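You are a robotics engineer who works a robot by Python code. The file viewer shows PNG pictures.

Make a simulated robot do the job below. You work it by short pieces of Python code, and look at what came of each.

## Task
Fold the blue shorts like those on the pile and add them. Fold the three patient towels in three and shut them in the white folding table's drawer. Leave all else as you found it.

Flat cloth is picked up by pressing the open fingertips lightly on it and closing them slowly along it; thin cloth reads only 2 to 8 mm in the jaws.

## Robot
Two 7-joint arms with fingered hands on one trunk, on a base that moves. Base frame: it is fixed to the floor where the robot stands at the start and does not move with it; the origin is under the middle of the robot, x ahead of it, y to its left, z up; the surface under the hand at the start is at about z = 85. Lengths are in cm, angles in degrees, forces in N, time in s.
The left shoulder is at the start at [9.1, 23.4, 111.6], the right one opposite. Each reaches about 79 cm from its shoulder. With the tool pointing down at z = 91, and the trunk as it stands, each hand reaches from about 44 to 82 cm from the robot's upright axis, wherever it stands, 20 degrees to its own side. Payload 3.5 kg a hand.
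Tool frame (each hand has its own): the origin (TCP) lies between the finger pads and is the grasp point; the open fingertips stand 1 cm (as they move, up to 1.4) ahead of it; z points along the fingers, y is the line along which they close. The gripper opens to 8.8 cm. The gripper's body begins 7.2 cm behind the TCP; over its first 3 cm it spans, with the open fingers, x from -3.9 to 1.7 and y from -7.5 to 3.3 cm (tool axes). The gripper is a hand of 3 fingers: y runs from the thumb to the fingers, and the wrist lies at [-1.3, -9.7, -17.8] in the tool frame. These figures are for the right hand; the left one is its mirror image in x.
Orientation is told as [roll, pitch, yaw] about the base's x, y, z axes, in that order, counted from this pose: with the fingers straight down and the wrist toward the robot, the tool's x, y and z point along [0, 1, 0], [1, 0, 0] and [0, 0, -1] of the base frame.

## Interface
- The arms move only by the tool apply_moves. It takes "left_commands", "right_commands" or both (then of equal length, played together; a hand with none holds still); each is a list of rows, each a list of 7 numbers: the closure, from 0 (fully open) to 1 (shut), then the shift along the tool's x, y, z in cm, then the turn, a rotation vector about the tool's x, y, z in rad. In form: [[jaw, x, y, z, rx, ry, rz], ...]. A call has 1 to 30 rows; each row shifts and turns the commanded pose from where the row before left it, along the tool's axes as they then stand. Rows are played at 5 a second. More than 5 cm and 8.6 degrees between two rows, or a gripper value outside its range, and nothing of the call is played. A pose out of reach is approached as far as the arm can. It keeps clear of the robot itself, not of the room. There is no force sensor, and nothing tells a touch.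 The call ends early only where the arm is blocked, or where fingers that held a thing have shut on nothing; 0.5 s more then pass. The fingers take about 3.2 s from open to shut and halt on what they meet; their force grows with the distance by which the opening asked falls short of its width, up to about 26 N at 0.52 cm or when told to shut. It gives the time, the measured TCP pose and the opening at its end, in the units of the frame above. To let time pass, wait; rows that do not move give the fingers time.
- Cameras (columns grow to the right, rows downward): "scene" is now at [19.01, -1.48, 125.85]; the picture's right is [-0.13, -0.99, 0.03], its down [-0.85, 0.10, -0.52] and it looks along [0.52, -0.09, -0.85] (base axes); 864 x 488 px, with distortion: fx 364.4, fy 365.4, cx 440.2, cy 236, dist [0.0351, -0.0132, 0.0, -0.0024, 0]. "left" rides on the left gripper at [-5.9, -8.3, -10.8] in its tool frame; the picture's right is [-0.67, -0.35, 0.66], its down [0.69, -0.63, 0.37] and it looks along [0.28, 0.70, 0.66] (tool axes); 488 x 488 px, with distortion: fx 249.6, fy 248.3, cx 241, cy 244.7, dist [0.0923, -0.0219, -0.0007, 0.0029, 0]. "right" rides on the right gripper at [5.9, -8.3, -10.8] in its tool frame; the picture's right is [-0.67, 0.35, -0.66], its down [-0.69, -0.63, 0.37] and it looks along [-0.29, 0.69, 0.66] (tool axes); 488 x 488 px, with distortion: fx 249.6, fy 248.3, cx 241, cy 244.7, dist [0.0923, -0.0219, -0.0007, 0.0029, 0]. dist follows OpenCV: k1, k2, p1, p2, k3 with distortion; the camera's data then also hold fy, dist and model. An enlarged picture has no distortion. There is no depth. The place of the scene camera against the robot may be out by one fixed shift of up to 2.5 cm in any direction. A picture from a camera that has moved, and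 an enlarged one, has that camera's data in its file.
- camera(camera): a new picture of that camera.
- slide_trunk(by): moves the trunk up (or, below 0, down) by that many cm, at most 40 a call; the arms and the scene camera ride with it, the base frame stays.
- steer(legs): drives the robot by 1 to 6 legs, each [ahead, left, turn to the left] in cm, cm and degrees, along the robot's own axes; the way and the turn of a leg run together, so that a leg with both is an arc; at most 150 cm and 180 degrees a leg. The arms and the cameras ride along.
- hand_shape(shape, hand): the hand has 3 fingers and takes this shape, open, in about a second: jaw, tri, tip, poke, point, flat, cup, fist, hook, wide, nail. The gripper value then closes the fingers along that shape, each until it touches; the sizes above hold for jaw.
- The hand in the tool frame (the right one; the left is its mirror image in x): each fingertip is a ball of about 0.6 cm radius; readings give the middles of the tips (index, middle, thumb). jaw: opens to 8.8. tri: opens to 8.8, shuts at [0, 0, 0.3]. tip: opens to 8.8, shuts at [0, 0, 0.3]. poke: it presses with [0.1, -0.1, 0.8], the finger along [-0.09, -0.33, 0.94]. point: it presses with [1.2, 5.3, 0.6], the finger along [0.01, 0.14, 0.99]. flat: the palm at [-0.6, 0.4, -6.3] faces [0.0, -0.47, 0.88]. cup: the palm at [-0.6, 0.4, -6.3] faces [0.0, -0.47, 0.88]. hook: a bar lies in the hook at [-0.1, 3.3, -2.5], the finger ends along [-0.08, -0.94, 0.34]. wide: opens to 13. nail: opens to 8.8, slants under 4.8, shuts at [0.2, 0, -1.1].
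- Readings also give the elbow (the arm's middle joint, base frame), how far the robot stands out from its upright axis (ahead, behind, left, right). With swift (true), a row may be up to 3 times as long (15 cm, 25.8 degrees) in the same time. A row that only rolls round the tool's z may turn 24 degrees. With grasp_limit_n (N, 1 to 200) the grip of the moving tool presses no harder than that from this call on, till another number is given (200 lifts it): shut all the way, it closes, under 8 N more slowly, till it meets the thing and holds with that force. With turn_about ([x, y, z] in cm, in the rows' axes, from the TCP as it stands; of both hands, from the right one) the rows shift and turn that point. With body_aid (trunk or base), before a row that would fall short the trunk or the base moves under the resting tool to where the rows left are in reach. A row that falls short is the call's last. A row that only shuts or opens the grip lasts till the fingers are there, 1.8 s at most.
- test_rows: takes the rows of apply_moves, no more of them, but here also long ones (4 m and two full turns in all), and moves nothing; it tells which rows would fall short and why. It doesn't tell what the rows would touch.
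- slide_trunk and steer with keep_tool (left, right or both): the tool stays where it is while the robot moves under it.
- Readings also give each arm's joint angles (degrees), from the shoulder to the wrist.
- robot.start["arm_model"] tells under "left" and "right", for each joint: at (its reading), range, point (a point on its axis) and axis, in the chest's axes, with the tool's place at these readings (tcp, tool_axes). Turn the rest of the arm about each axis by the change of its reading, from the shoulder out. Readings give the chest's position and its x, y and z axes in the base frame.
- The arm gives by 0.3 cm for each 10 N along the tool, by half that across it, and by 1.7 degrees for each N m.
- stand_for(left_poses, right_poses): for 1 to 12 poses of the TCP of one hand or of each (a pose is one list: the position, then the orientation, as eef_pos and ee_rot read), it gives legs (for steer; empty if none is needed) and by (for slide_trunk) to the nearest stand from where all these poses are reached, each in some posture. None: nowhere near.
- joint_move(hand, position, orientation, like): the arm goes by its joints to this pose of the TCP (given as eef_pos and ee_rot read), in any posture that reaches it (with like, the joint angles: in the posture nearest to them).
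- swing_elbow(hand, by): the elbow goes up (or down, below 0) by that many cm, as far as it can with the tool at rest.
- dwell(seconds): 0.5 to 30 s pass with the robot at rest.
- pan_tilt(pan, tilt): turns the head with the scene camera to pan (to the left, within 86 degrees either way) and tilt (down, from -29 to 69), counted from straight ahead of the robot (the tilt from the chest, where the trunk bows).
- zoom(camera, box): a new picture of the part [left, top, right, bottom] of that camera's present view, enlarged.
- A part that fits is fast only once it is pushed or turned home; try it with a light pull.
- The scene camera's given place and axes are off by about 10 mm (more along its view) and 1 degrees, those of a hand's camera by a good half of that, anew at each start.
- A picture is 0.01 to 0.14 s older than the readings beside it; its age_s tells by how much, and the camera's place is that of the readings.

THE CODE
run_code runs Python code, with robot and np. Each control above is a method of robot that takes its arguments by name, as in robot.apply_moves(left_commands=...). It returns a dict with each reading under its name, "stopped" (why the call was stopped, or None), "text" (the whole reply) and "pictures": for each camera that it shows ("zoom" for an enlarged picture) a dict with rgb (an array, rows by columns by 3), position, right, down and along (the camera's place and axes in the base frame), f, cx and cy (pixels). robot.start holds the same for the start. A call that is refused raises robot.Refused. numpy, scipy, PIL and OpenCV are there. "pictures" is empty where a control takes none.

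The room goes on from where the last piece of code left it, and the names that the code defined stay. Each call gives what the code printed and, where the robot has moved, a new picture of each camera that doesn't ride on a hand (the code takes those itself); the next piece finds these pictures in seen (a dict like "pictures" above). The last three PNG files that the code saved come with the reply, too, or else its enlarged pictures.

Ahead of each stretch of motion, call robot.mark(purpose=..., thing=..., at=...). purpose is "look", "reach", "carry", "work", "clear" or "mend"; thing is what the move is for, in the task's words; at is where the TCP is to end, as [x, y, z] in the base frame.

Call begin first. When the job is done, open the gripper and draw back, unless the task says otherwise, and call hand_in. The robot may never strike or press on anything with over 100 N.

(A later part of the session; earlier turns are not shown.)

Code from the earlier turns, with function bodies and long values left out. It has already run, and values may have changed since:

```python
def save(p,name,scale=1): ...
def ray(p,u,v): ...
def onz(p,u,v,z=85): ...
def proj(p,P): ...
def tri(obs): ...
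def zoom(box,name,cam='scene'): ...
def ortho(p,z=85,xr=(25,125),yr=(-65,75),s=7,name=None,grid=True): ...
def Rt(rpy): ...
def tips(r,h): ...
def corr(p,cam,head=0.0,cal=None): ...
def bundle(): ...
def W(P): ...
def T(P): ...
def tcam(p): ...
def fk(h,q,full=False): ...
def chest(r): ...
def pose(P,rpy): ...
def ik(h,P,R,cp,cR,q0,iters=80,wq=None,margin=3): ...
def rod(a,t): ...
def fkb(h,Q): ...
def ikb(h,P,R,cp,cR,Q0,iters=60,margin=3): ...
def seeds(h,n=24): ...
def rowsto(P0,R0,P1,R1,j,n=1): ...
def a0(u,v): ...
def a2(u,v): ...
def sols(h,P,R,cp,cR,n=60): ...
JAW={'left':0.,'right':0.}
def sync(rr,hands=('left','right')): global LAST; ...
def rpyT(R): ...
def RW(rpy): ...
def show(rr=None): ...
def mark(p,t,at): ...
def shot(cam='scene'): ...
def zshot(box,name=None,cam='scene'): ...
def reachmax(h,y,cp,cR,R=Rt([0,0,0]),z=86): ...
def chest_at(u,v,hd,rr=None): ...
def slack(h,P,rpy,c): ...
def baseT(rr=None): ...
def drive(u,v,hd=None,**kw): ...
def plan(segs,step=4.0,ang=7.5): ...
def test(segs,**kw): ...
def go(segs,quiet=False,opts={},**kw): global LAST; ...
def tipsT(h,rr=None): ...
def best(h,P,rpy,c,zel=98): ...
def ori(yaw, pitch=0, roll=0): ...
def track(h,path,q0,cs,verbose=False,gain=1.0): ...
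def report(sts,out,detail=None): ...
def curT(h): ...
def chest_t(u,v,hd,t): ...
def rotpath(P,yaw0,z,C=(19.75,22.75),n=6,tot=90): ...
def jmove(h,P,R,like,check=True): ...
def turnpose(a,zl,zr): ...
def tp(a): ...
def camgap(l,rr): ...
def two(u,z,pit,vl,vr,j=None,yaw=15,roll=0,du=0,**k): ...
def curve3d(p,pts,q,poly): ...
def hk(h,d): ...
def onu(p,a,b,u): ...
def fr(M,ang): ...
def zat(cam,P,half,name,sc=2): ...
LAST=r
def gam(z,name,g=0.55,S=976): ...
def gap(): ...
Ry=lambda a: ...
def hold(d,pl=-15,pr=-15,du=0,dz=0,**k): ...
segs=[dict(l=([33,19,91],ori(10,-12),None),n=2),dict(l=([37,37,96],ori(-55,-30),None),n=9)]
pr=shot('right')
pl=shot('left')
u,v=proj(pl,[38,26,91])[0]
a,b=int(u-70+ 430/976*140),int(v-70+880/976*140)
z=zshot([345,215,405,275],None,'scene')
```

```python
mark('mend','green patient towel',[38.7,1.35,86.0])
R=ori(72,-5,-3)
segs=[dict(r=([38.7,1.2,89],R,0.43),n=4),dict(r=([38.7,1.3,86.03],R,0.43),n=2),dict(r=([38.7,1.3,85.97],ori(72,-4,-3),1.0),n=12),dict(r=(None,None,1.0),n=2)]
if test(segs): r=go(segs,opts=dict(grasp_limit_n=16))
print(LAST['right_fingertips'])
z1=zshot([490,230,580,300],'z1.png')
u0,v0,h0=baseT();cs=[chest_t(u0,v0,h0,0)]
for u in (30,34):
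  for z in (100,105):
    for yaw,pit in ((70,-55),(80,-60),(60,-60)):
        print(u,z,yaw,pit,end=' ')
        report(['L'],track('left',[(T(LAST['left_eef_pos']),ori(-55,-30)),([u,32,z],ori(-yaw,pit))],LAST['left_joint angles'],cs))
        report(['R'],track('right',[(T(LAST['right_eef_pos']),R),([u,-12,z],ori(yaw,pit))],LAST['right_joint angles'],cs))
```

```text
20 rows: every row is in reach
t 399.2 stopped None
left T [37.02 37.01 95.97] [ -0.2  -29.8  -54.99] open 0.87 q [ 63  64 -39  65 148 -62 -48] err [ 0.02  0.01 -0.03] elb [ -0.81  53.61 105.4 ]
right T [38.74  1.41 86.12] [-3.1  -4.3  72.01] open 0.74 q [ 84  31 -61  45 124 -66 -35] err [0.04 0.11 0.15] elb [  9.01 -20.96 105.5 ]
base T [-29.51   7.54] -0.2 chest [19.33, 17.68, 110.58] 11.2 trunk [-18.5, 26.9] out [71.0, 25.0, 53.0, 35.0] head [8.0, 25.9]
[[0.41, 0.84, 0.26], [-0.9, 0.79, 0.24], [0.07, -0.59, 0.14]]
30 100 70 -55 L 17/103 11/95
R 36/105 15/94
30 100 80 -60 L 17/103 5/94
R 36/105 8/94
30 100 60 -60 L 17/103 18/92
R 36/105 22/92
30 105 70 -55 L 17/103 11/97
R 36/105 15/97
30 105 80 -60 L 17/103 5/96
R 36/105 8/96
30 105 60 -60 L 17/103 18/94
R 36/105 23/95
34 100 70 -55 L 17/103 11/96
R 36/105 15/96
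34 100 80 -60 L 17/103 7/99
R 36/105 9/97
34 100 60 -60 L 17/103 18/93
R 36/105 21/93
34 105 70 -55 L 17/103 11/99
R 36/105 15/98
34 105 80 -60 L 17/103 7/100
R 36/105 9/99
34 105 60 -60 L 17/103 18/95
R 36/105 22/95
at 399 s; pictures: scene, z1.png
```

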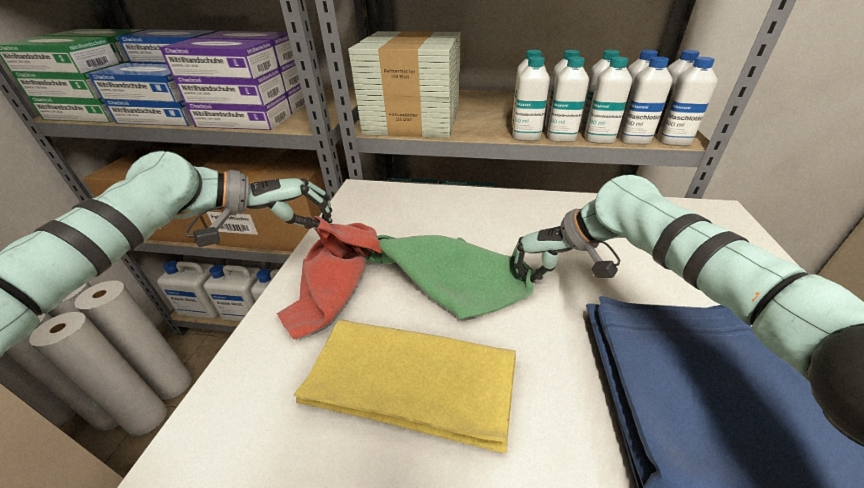

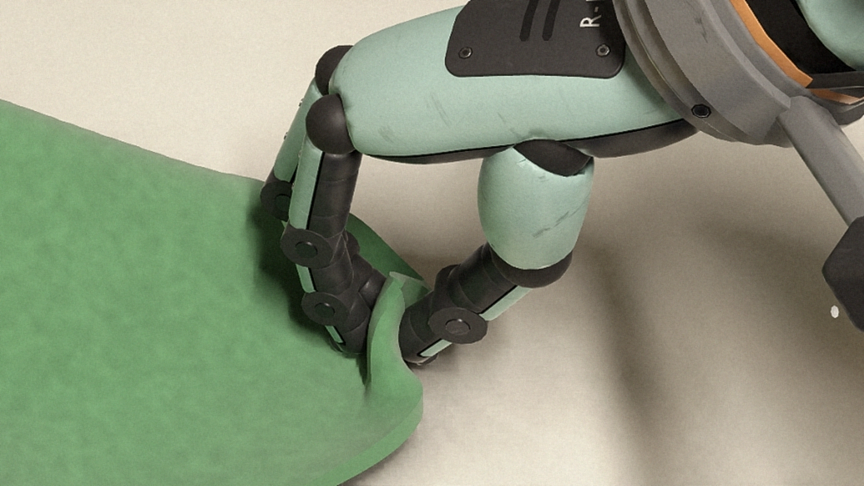

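```python
mark('mend','link of the red and green towels',[35,34,104])
RL=ori(-70,-45,0);RR=ori(70,-45,0)
def hold(d,**k): return dict(l=([35,15+.5*d,104],RL,None),r=([35,15-.5*d,104],RR,None),**k)
segs=[dict(l=([36.5,36,98],ori(-58,-33),None),r=([38,0,92],ori(72,-14,-2),None),n=2),hold(39,n=5)]
if test(segs):
    r=go(segs,opts=dict(grasp_limit_n=16));print(gap())
    d=39
    for k in range(6):
        d+=1.5
        r=go([hold(d,n=2)],quiet=True,opts=dict(grasp_limit_n=16));g=gap();print(d,g,LAST['left_fingertips'][2],LAST['right_fingertips'][2])
        if g[1]>0.7 or r['stopped']: break
z1=zshot([310,130,470,250],'z1.png')
pl=shot('left');save(pl,'l.png',2)
```

```text
7 rows: every row is in reach
t 401.3 stopped None
left T [ 35.13  34.42 103.96] [ -0.4  -44.7  -69.79] open 0.68 q [ 62  51  -9  56 151 -92 -40] err [ 0.13 -0.08 -0.04] elb [  1.87  49.62 102.2 ]
right T [ 35.    -4.48 104.09] [ -0.2  -44.7   70.21] open 0.53 q [ 66  50 -31  75 144 -59 -44] err [-0.    0.02  0.09] elb [  3.18 -33.08 102.9 ]
base T [-29.51   7.54] -0.2 chest [19.28, 17.57, 110.68] 11.2 trunk [-18.5, 26.9] out [66.0, 25.0, 51.0, 48.0] head [8.0, 25.9]
(38.9, 0.1, 0.68, 0.53)
40.5 (40.37, 0.13, 0.68, 0.53) [-0.59, -0.36, 0.12] [0.16, -0.51, 0.08]
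42.0 (41.89, 0.11, 0.68, 0.53) [-0.59, -0.36, 0.12] [0.16, -0.51, 0.08]
43.5 (43.34, 0.16, 0.68, 0.5) [-0.59, -0.36, 0.12] [0.16, -0.51, 0.08]
45.0 (44.82, 0.18, 0.65, 0.5) [-0.47, -0.34, 0.16] [0.16, -0.51, 0.08]
46.5 (46.22, 0.28, 0.65, 0.5) [-0.47, -0.34, 0.16] [0.16, -0.51, 0.08]
48.0 (47.43, 0.57, 0.56, 0.47) [-0.47, -0.34, 0.16] [0.16, -0.51, 0.08]
at 408 s; pictures: scene, z1.png, l.png
```

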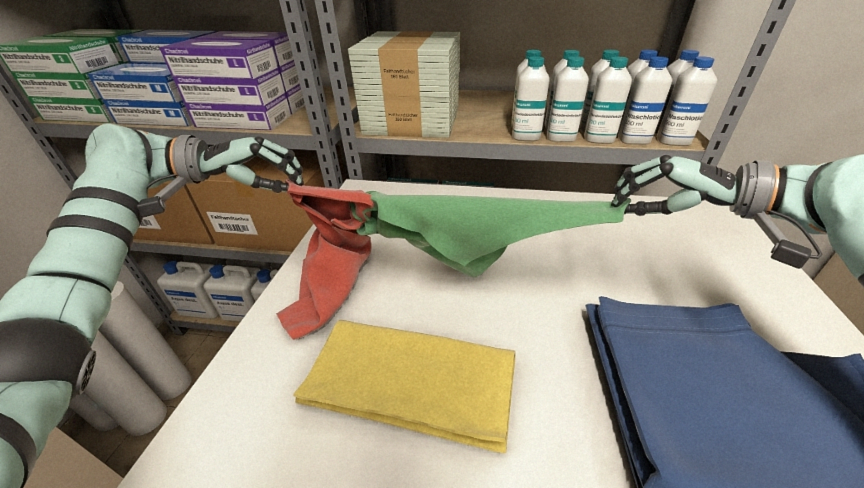

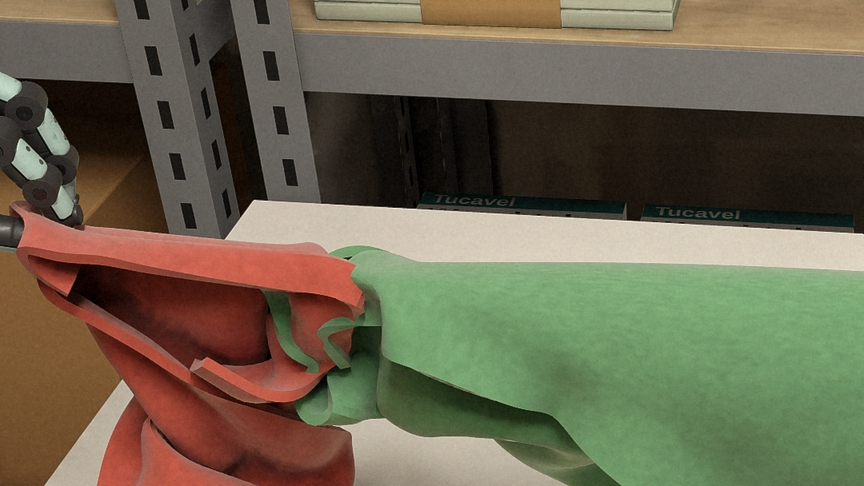

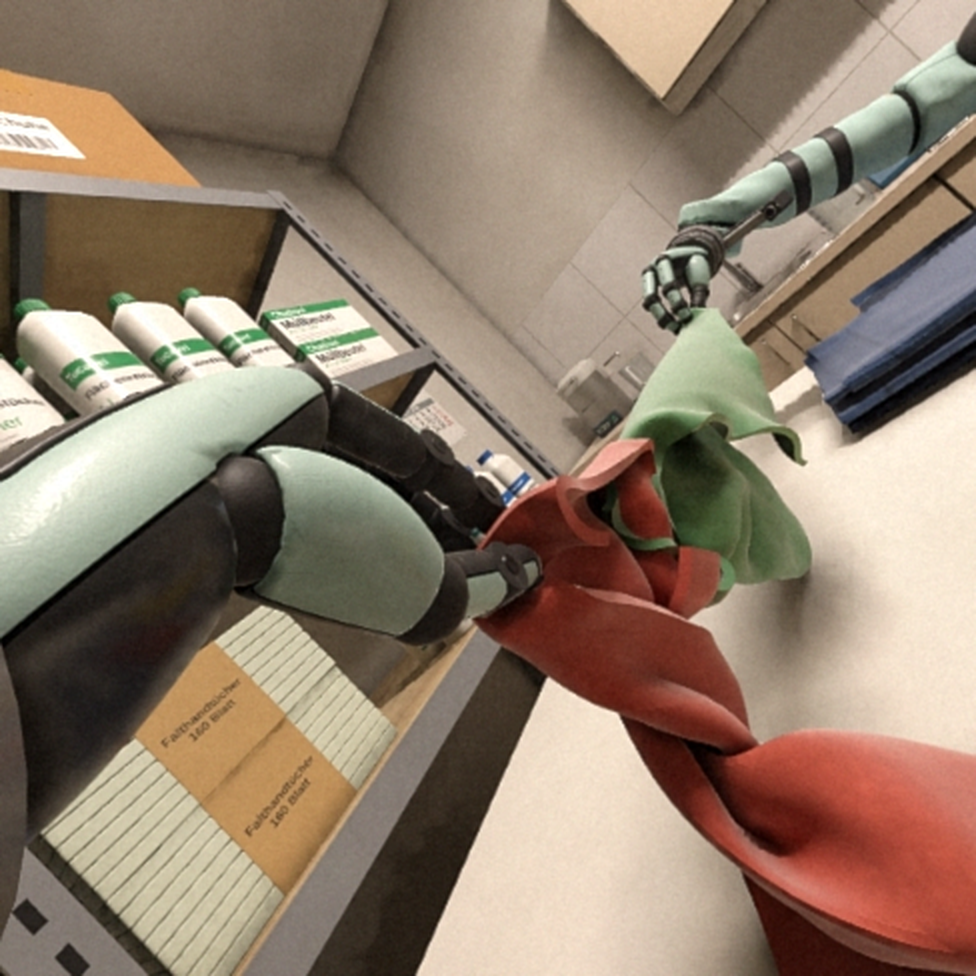

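```python
z=zshot([335,183,395,243],None,'scene');gam(z,'z1.png',.6,1300)
z=zshot([290,215,375,300],None,'left');gam(z,'zl.png',.55)
```

```text
at 408 s; pictures: z1.png, zl.png
```

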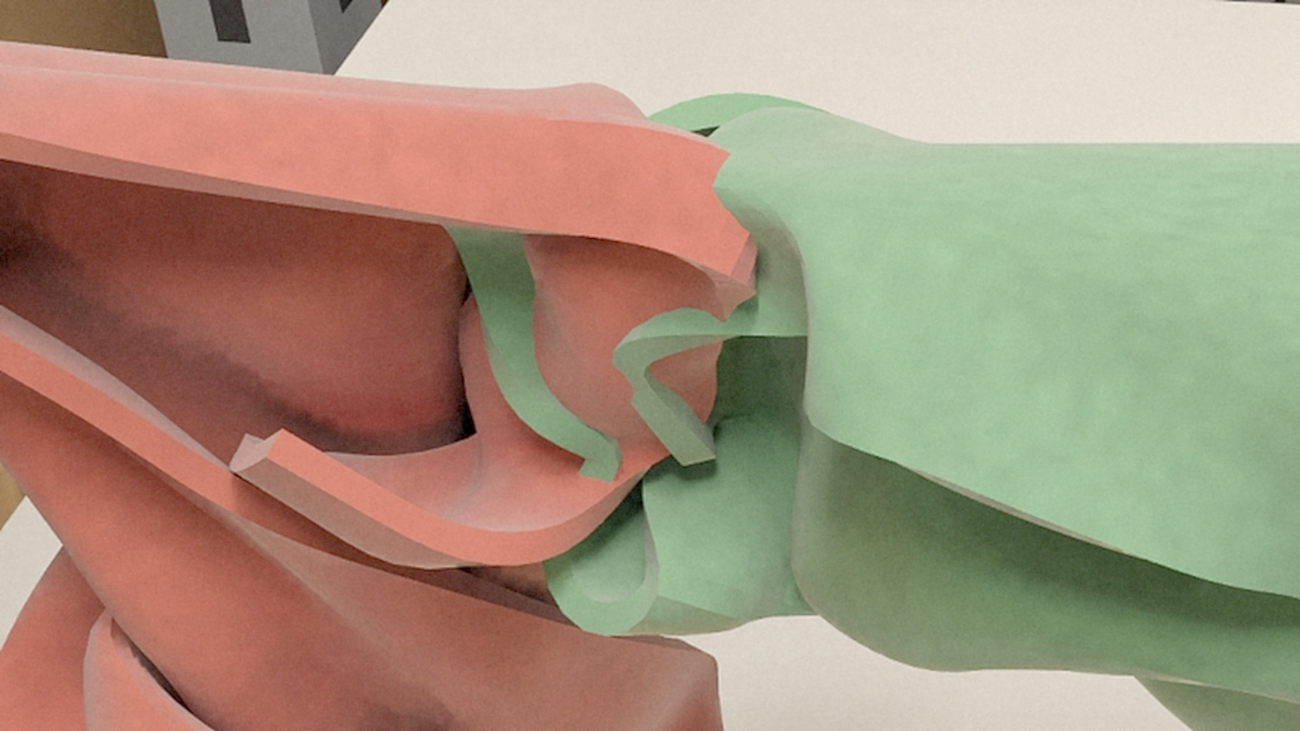

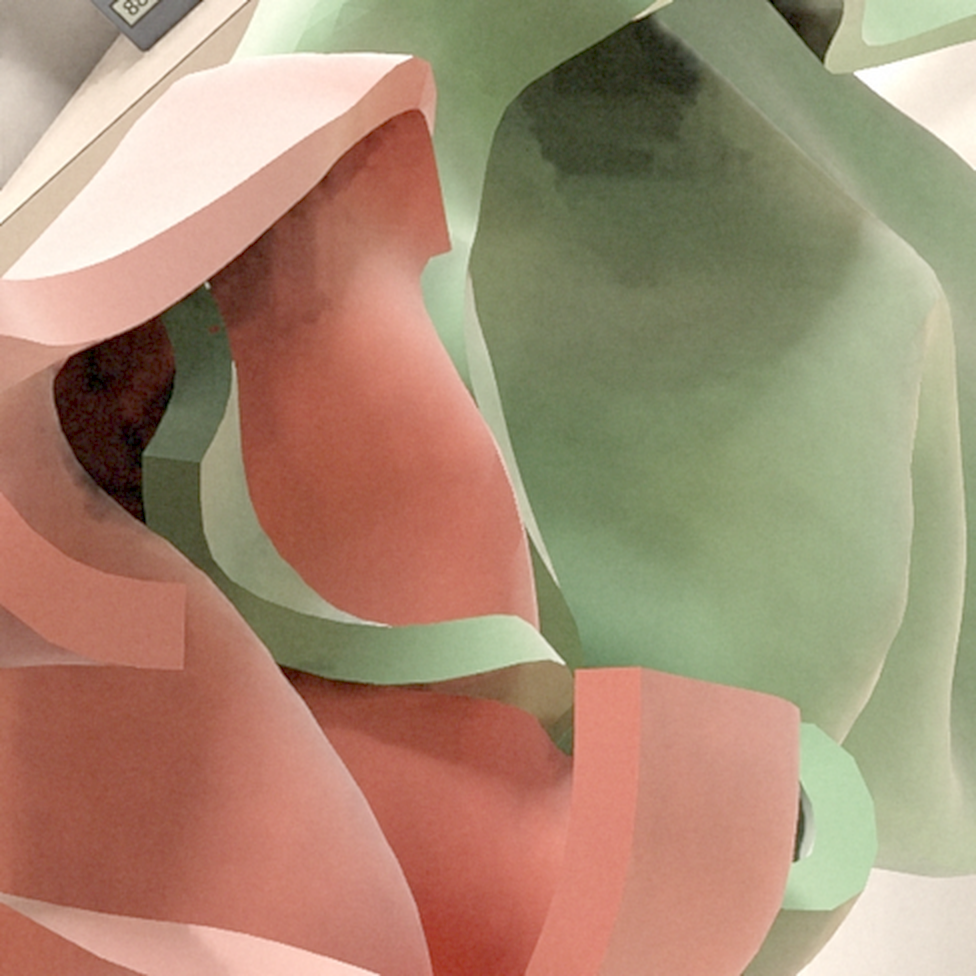

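```python
for k in range(5):
    d+=1.0
    r=go([hold(d,n=2)],quiet=True,opts=dict(grasp_limit_n=18));g=gap();print(d,g,LAST['left_fingertips'],LAST['right_fingertips'][2])
    if g[1]>1.6 or g[1]<0.4 or r['stopped']: break
z=zshot([325,178,395,248],None,'scene');gam(z,'z1.png',.6,1100)
```

```text
49.0 (48.35, 0.65, 0.53, 0.31) [[0.02, 1.21, 0.42], [0.99, 0.92, 0.35], [-0.43, -0.25, 0.03]] [0.05, -0.46, 0.07]
50.0 (49.24, 0.76, 0.47, 0.25) [[0.02, 1.21, 0.42], [0.95, 0.77, 0.23], [-0.57, -0.03, 0.02]] [0.18, -0.27, 0.12]
51.0 (50.26, 0.74, 0.28, 0.22) [[-0.52, 1.45, 0.44], [0.89, 0.32, 0.11], [-1.0, 0.21, -0.07]] [0.18, -0.27, 0.12]
52.0 (51.19, 0.81, 0.0, 0.15) [[-0.92, 1.59, 0.64], [0.91, 0.11, 0.03], [-1.04, 0.43, -0.1]] [0.52, -0.21, 0.07]
53.0 (53.16, -0.16, 0.0, 0.15) [[-0.31, 0.87, 0.44], [0.91, -0.09, -0.09], [-0.6, 0.57, -0.04]] [0.22, -0.29, 0.09]
at 413 s; pictures: scene, z1.png
```

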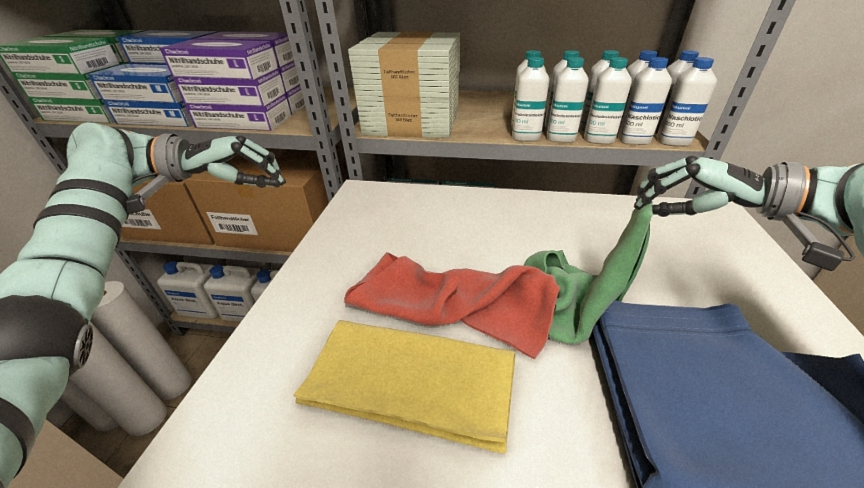

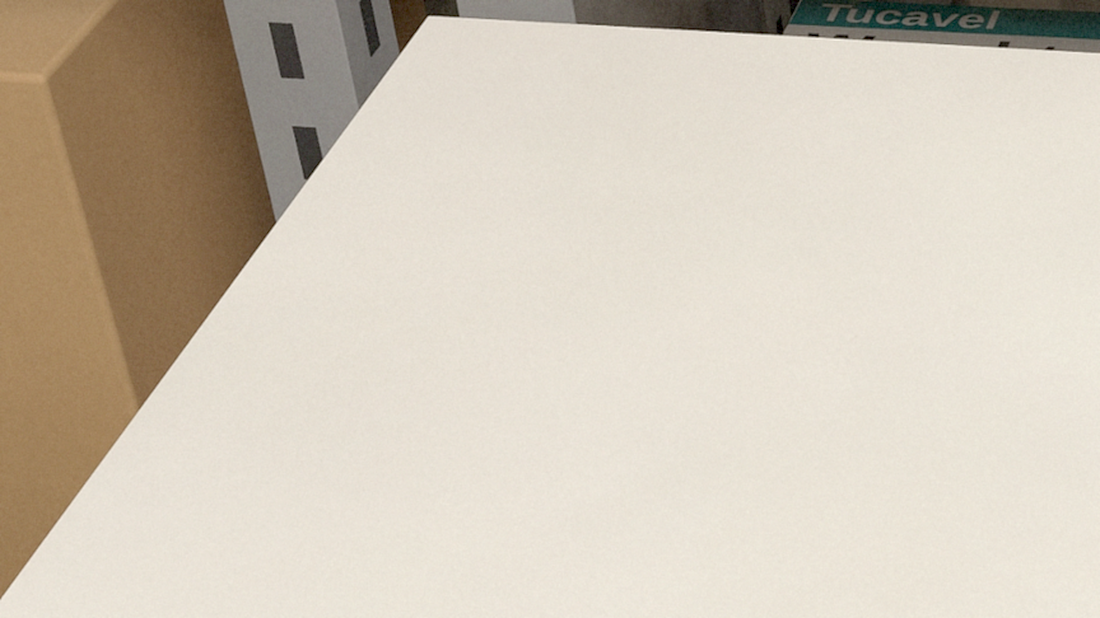

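```python
ps=shot('scene');z1=zshot([440,230,660,380],'z1.png')
ortho(ps,86,(0,60),(-40,48),11,'o.png')
pr=shot('right');save(pr,'r.png',2)
```

```text
at 413 s; pictures: z1.png, o.png, r.png
```

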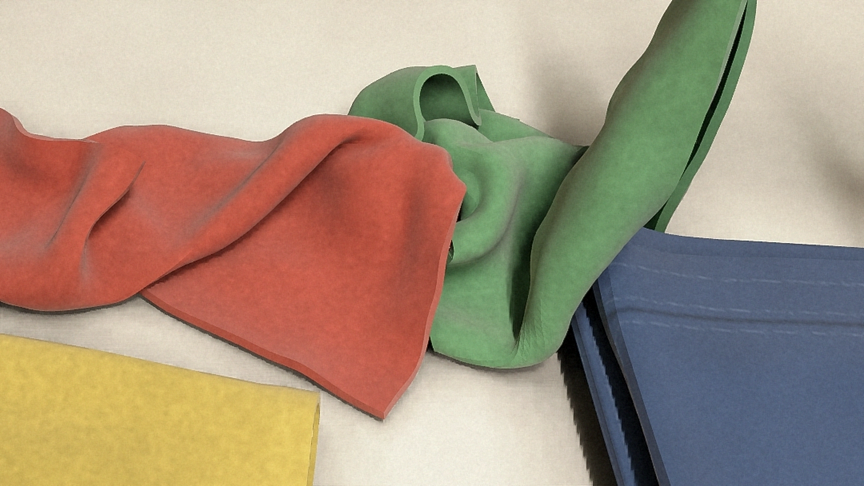

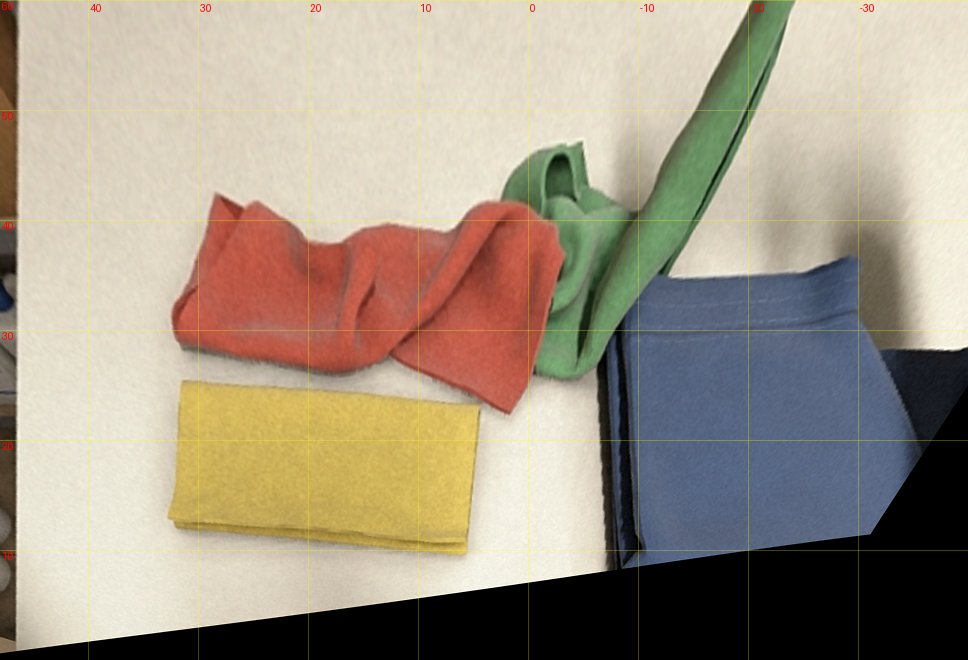

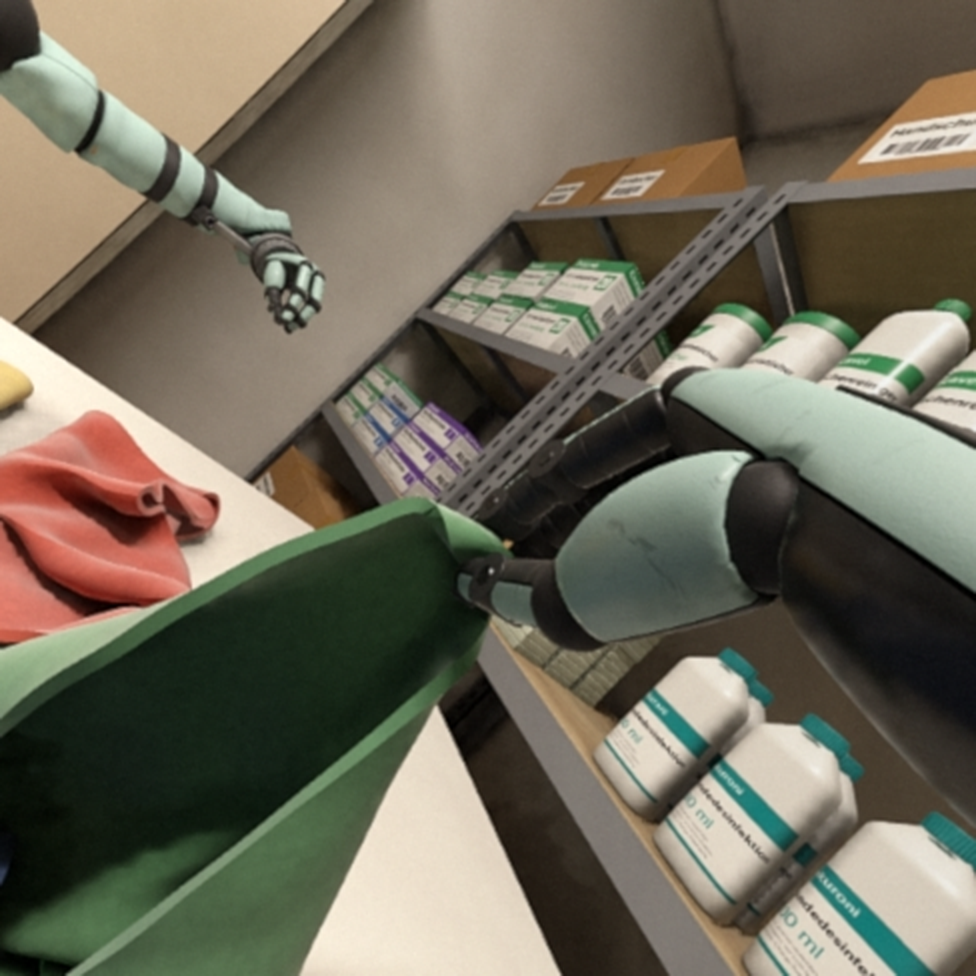

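```python
mark('mend','green patient towel',[47,-14,89])
segs=[dict(l=([35,35,102],ori(-45,-30),0.6),r=([42,-11,102],ori(55,-33),None),n=4),
      dict(l=([34,22,99],ori(-10,-12),0.42),r=([47,-17,89.5],ori(35,-20),None),n=6),
      dict(l=([33.5,14,97],ori(15,-5),0.4),r=([47,-17,89],ori(35,-20),0.6),n=4),
      dict(l=([33.5,12,96],ori(25,-5),0.4),r=([44,-18,97],ori(35,-15),0.5),n=3)]
if test(segs): r=go(segs,opts=dict(grasp_limit_n=14))
ps=shot('scene');z1=zshot([460,220,680,370],'z1.png')
pl=shot('left');save(pl,'l.png',2)
pr=shot('right');save(pr,'r.png',2)
```

```text
17 rows: every row is in reach
t 418.0 stopped None
left T [33.56 12.14 95.97] [ 0.4  -5.2  24.71] open 5.18 q [  78   17  -37   81   68 -140  122] err [ 0.06  0.14 -0.03] elb [  8.26  30.66 101.2 ]
right T [ 44.13 -18.04  97.04] [  0.   -15.    34.91] open 4.22 q [ 77  52 -42  57 106 -62  -7] err [ 0.13 -0.04  0.04] elb [  5.07 -32.08 107.3 ]
base T [-29.51   7.54] -0.2 chest [19.32, 17.45, 110.58] 11.3 trunk [-18.5, 26.9] out [78.0, 25.0, 31.0, 47.0] head [8.0, 25.9]
at 418 s; pictures: scene, z1.png, l.png, r.png
```

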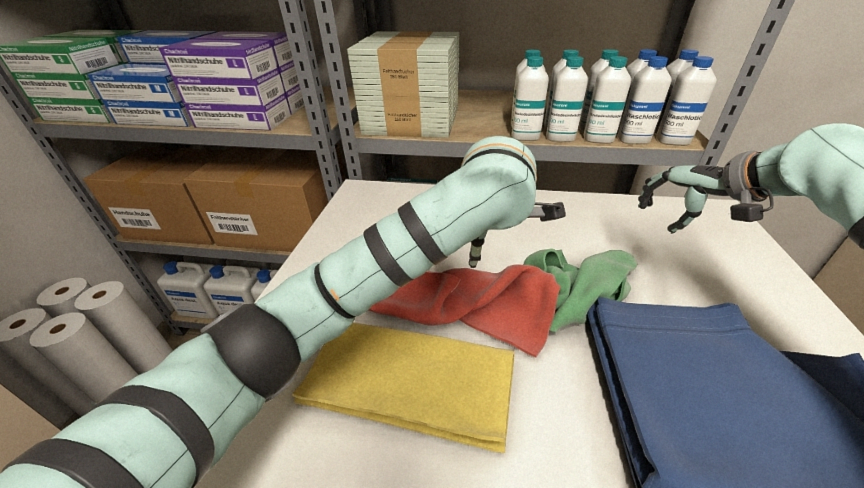

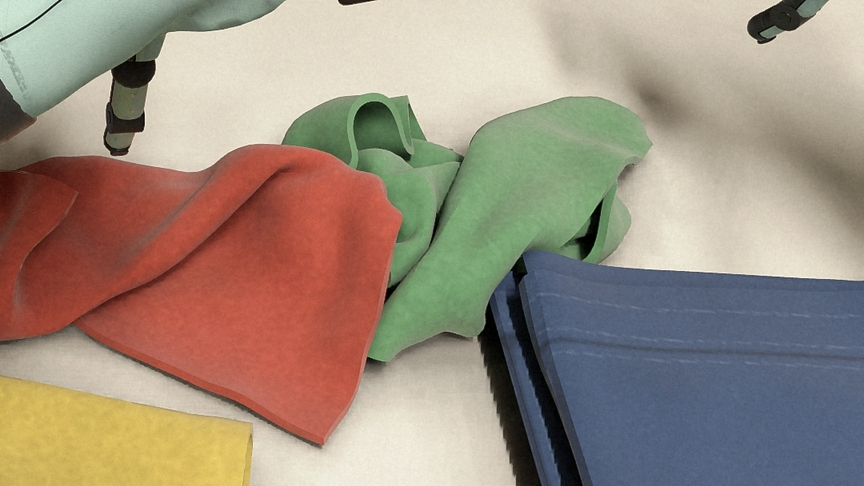

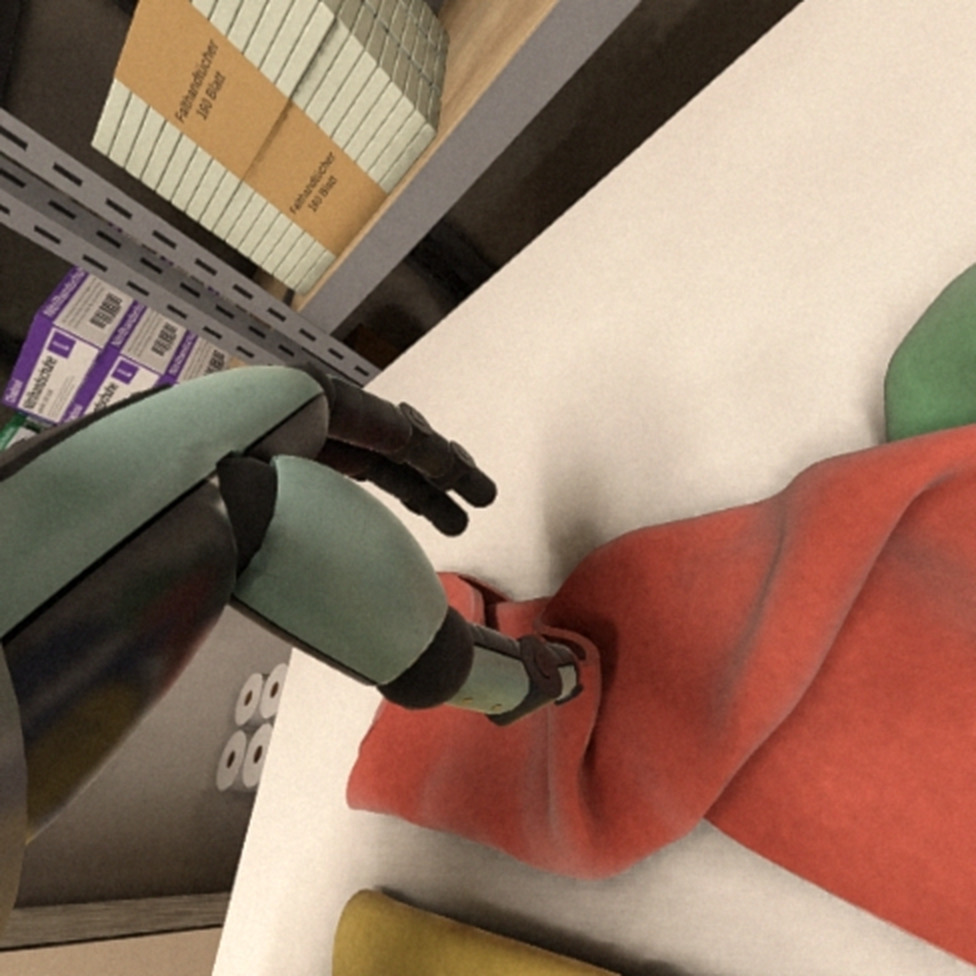

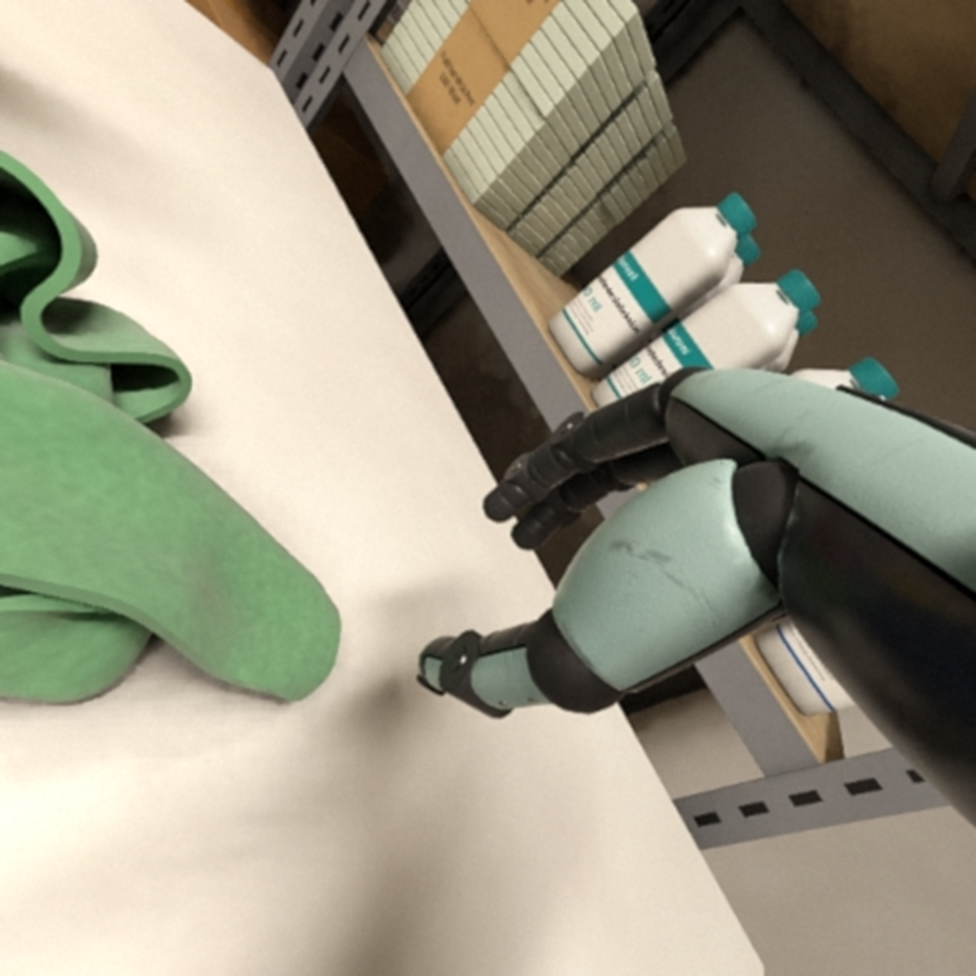

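```python
print(np.round(curve3d(pl,[(354,410),(375,380),(395,357),(415,325),(430,295),(448,262),(465,245)],z1,[(80,322),(150,280),(190,248),(220,222),(255,190),(290,172),(320,165)]),1))
print('far',np.round(curve3d(pl,[(320,264),(360,256),(400,238),(440,222),(480,215)],z1,[(100,156),(160,163),(200,170),(230,152),(265,145),(310,149),(350,165)]),1))
print('arch',np.round(curve3d(pr,[(2,80),(20,97),(36,120),(33,138),(15,155),(25,175),(60,180),(92,187)],z1,[(352,165),(350,130),(355,105),(372,97),(390,105),(400,130),(408,152),(410,125),(406,98)]),1))
ortho(pl,88,(22,46),(-5,25),30,'o.png')
```

```text
[[28.2 12.1 85.8  0. ]
 [29.8 10.2 86.1  0. ]
 [30.8  8.3 87.3  0. ]
 [32.1  6.4 88.6  0. ]
 [33.4  5.2 89.1  0. ]
 [34.9  3.8 89.3  0. ]
 [35.3  2.9 89.8  0. ]]
far [[39.1 12.1 86.4  0. ]
 [38.1  8.5 87.1  0. ]
 [37.2  5.3 89.3  0. ]
 [36.8  3.3 90.2  0. ]
 [36.1  1.9 90.8  0. ]]
arch [[38.2 -0.8 92.4  0. ]
 [39.  -1.2 92.1  0. ]
 [39.9 -1.7 91.2  0. ]
 [40.6 -0.8 88.9  0. ]
 [38.9 -3.5 89.4  0. ]
 [39.7 -3.8 88.   0. ]
 [41.9 -3.6 87.9  0. ]
 [45.7 -1.8 85.9  0. ]]
at 418 s; pictures: o.png
```

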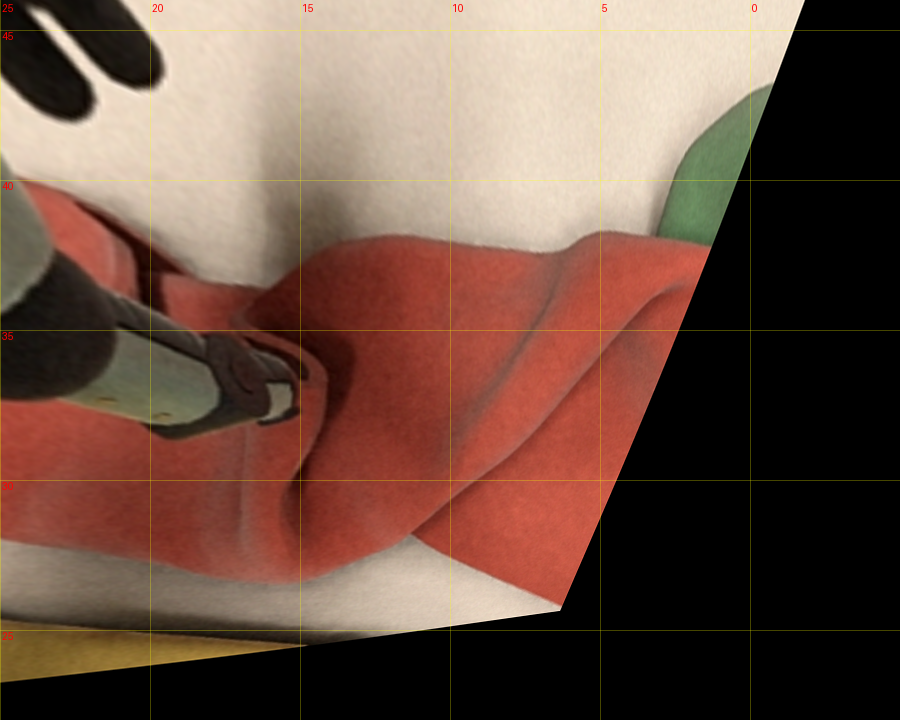

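```python
mark('mend','red patient towel',[34,6.4,87.3])
R=ori(25,-3,0)
segs=[dict(l=([34,6.6,92],R,0.32),n=2),dict(l=([34,6.4,87.3],R,0.32),n=3),dict(l=([34,6.4,87.2],R,1.0),n=12),dict(l=(None,None,1.0),n=2)]
if test(segs):
    r=go(segs,opts=dict(grasp_limit_n=14))
    if r['stopped'] and r['left_opening']>1.8:
        JAW['left']=1-r['left_opening']/8.8
        r=go([dict(l=([34,6.4,87.2],R,1.0),n=6),dict(l=(None,None,1.0),n=2)],opts=dict(grasp_limit_n=14))
print(LAST['left_fingertips'])
segs=[dict(l=([35,9,91],ori(20,-6,0),None),n=2),dict(l=([37,24,93],ori(0,-10,-5),None),n=5)]
if not r['stopped'] and r['left_opening']>0.3 and test(segs): r=go(segs,opts=dict(grasp_limit_n=14))
ps=shot('scene');z1=zshot([380,190,600,340],'z1.png')
pl=shot('left');save(pl,'l.png',2)
pr=shot('right');save(pr,'r.png',2)
```

```text
19 rows: every row is in reach
t 423.4 stopped None
left T [33.95  6.51 87.18] [ 0.2  -2.8  24.91] open 0.99 q [  78   10  -48   67   57 -120  119] err [-0.05  0.11 -0.02] elb [  7.46  26.76 100.  ]
right T [ 44.09 -18.08  97.04] [  0.   -15.    34.91] open 4.22 q [ 77  52 -42  57 106 -62  -7] err [ 0.09 -0.08  0.04] elb [  4.98 -32.11 107.3 ]
base T [-29.51   7.54] -0.2 chest [19.3, 17.42, 110.59] 11.2 trunk [-18.5, 26.9] out [78.0, 25.0, 30.0, 47.0] head [8.0, 25.9]
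[[-0.58, 0.98, 0.28], [0.92, 1.08, 0.17], [-0.18, -0.41, 0.13]]
7 rows: every row is in reach
t 425.9 stopped None
left T [37.01 24.15 92.92] [-4.7  -9.8  -0.19] open 0.87 q [ 66  45 -37  92  62 -88  75] err [ 0.01  0.15 -0.08] elb [  3.95  45.86 100.8 ]
right T [ 44.08 -18.01  97.05] [ -0.   -14.9   35.01] open 4.22 q [ 77  52 -42  57 106 -62  -7] err [ 0.08 -0.01  0.05] elb [  4.98 -32.11 107.3 ]
base T [-29.51   7.54] -0.2 chest [19.32, 17.52, 110.61] 11.2 trunk [-18.5, 26.9] out [78.0, 25.0, 46.0, 47.0] head [8.0, 25.9]
at 426 s; pictures: scene, z1.png, l.png, r.png
```

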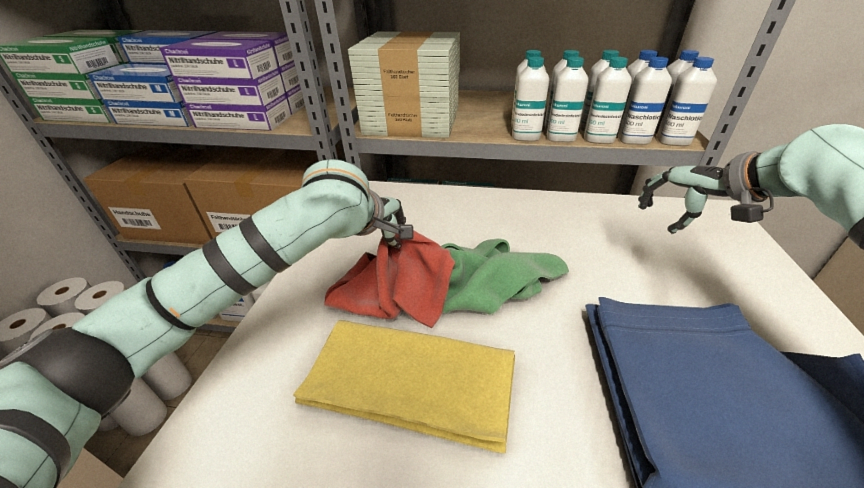

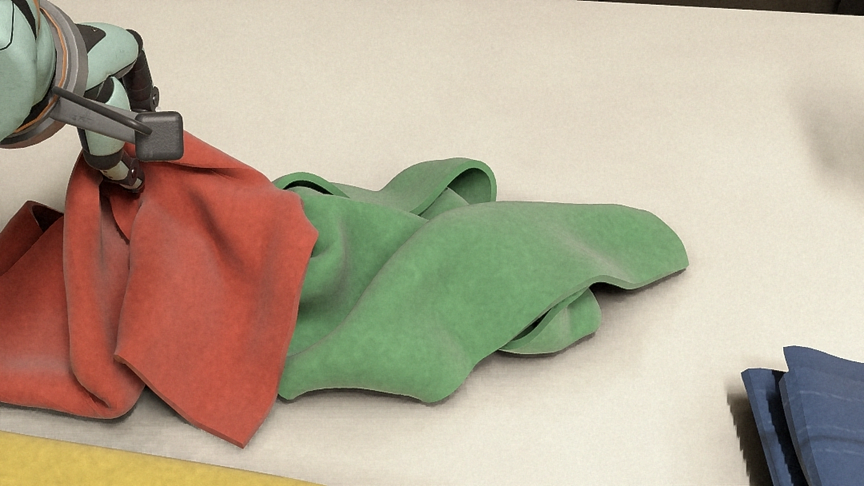

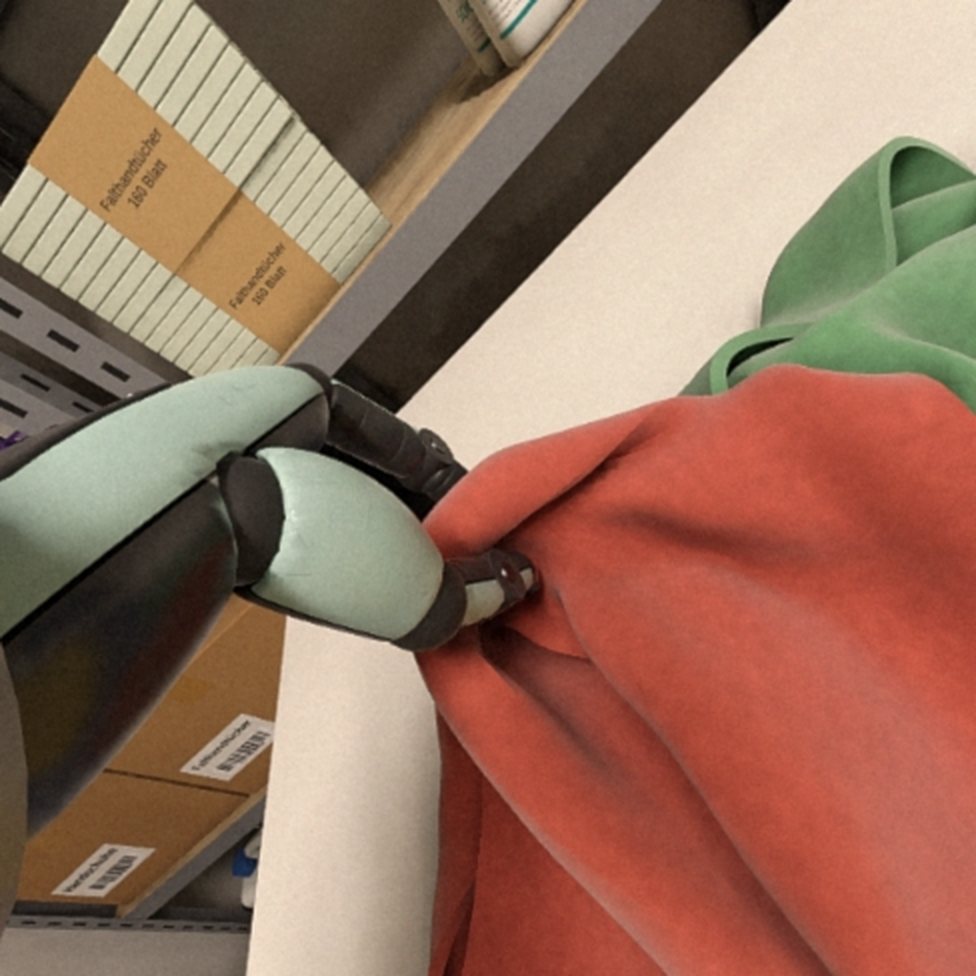

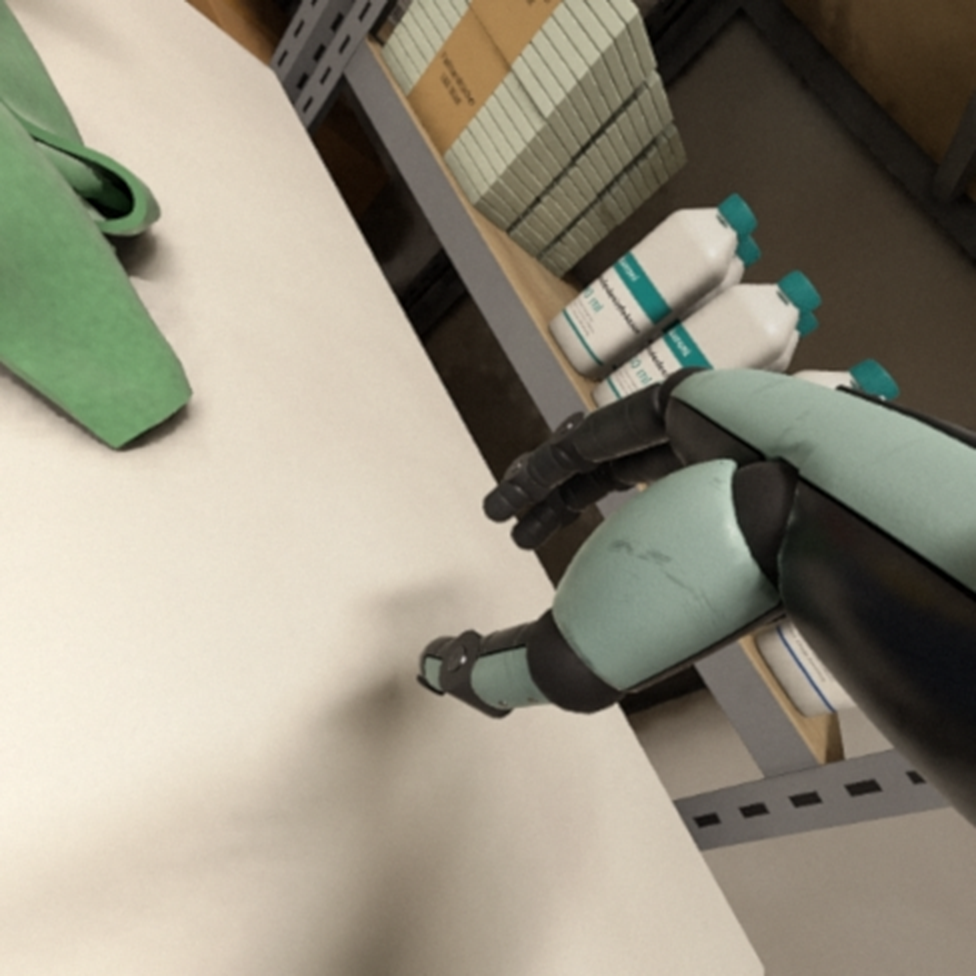

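```python
poly=[(418,213),(440,190),(458,170),(475,162),(490,172),(493,200)]
print(np.round(curve3d(pl,[(443,130),(443,105),(443,80),(452,70),(468,75),(487,88)],z1,poly),1))
print(np.round(curve3d(pr,[(20,71),(40,77),(58,84),(70,97),(68,112),(55,115)],z1,poly),1))
print(np.round(curve3d(pl,[(382,160),(384,135),(400,112),(425,88)],z1,[(340,185),(380,190),(400,172),(430,161),(465,157)]),1))
segs=[dict(r=([44,3,96],ori(15,-8),0.42),n=6)]
mark('mend','green patient towel',[44,3,96])
if test(segs): r=go(segs)
pr=shot('right');save(pr,'r.png',2)
ortho(pr,88,(33,53),(-5,20),36,'o.png')
```

```text
[[42.2  9.  87.7  0. ]
 [43.2  7.9 88.6  0. ]
 [44.9  6.2 88.8  0. ]
 [43.9  6.4 89.7  0. ]
 [44.1  5.4 88.4  0. ]
 [39.4  8.6 90.7  0. ]]
[[42.3  9.1 87.5  0. ]
 [43.3  8.  88.4  0. ]
 [44.1  6.9 89.2  0. ]
 [45.1  6.4 88.8  0. ]
 [44.9  5.4 87.8  0. ]
 [44.1  5.2 87.1  0. ]]
[[45.7 11.4 86.2  0. ]
 [48.4  9.2 86.   0. ]
 [49.2  6.9 86.   0.1]
 [45.5  7.  88.8  0.1]]
6 rows: every row is in reach
t 427.7 stopped None
left T [37.   24.18 92.92] [-4.7  -9.8  -0.19] open 0.87 q [ 66  45 -37  93  62 -88  75] err [-0.    0.18 -0.08] elb [  3.95  45.86 100.7 ]
right T [44.1   3.05 96.1 ] [ 0.   -8.1  14.91] open 5.05 q [ 93  30 -61  57  75 -68  54] err [0.1  0.05 0.1 ] elb [  9.81 -19.14 110.  ]
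base T [-29.51   7.54] -0.2 chest [19.36, 17.57, 110.57] 11.3 trunk [-18.5, 26.9] out [79.0, 25.0, 46.0, 34.0] head [8.0, 25.9]
at 428 s; pictures: scene, r.png, o.png
```

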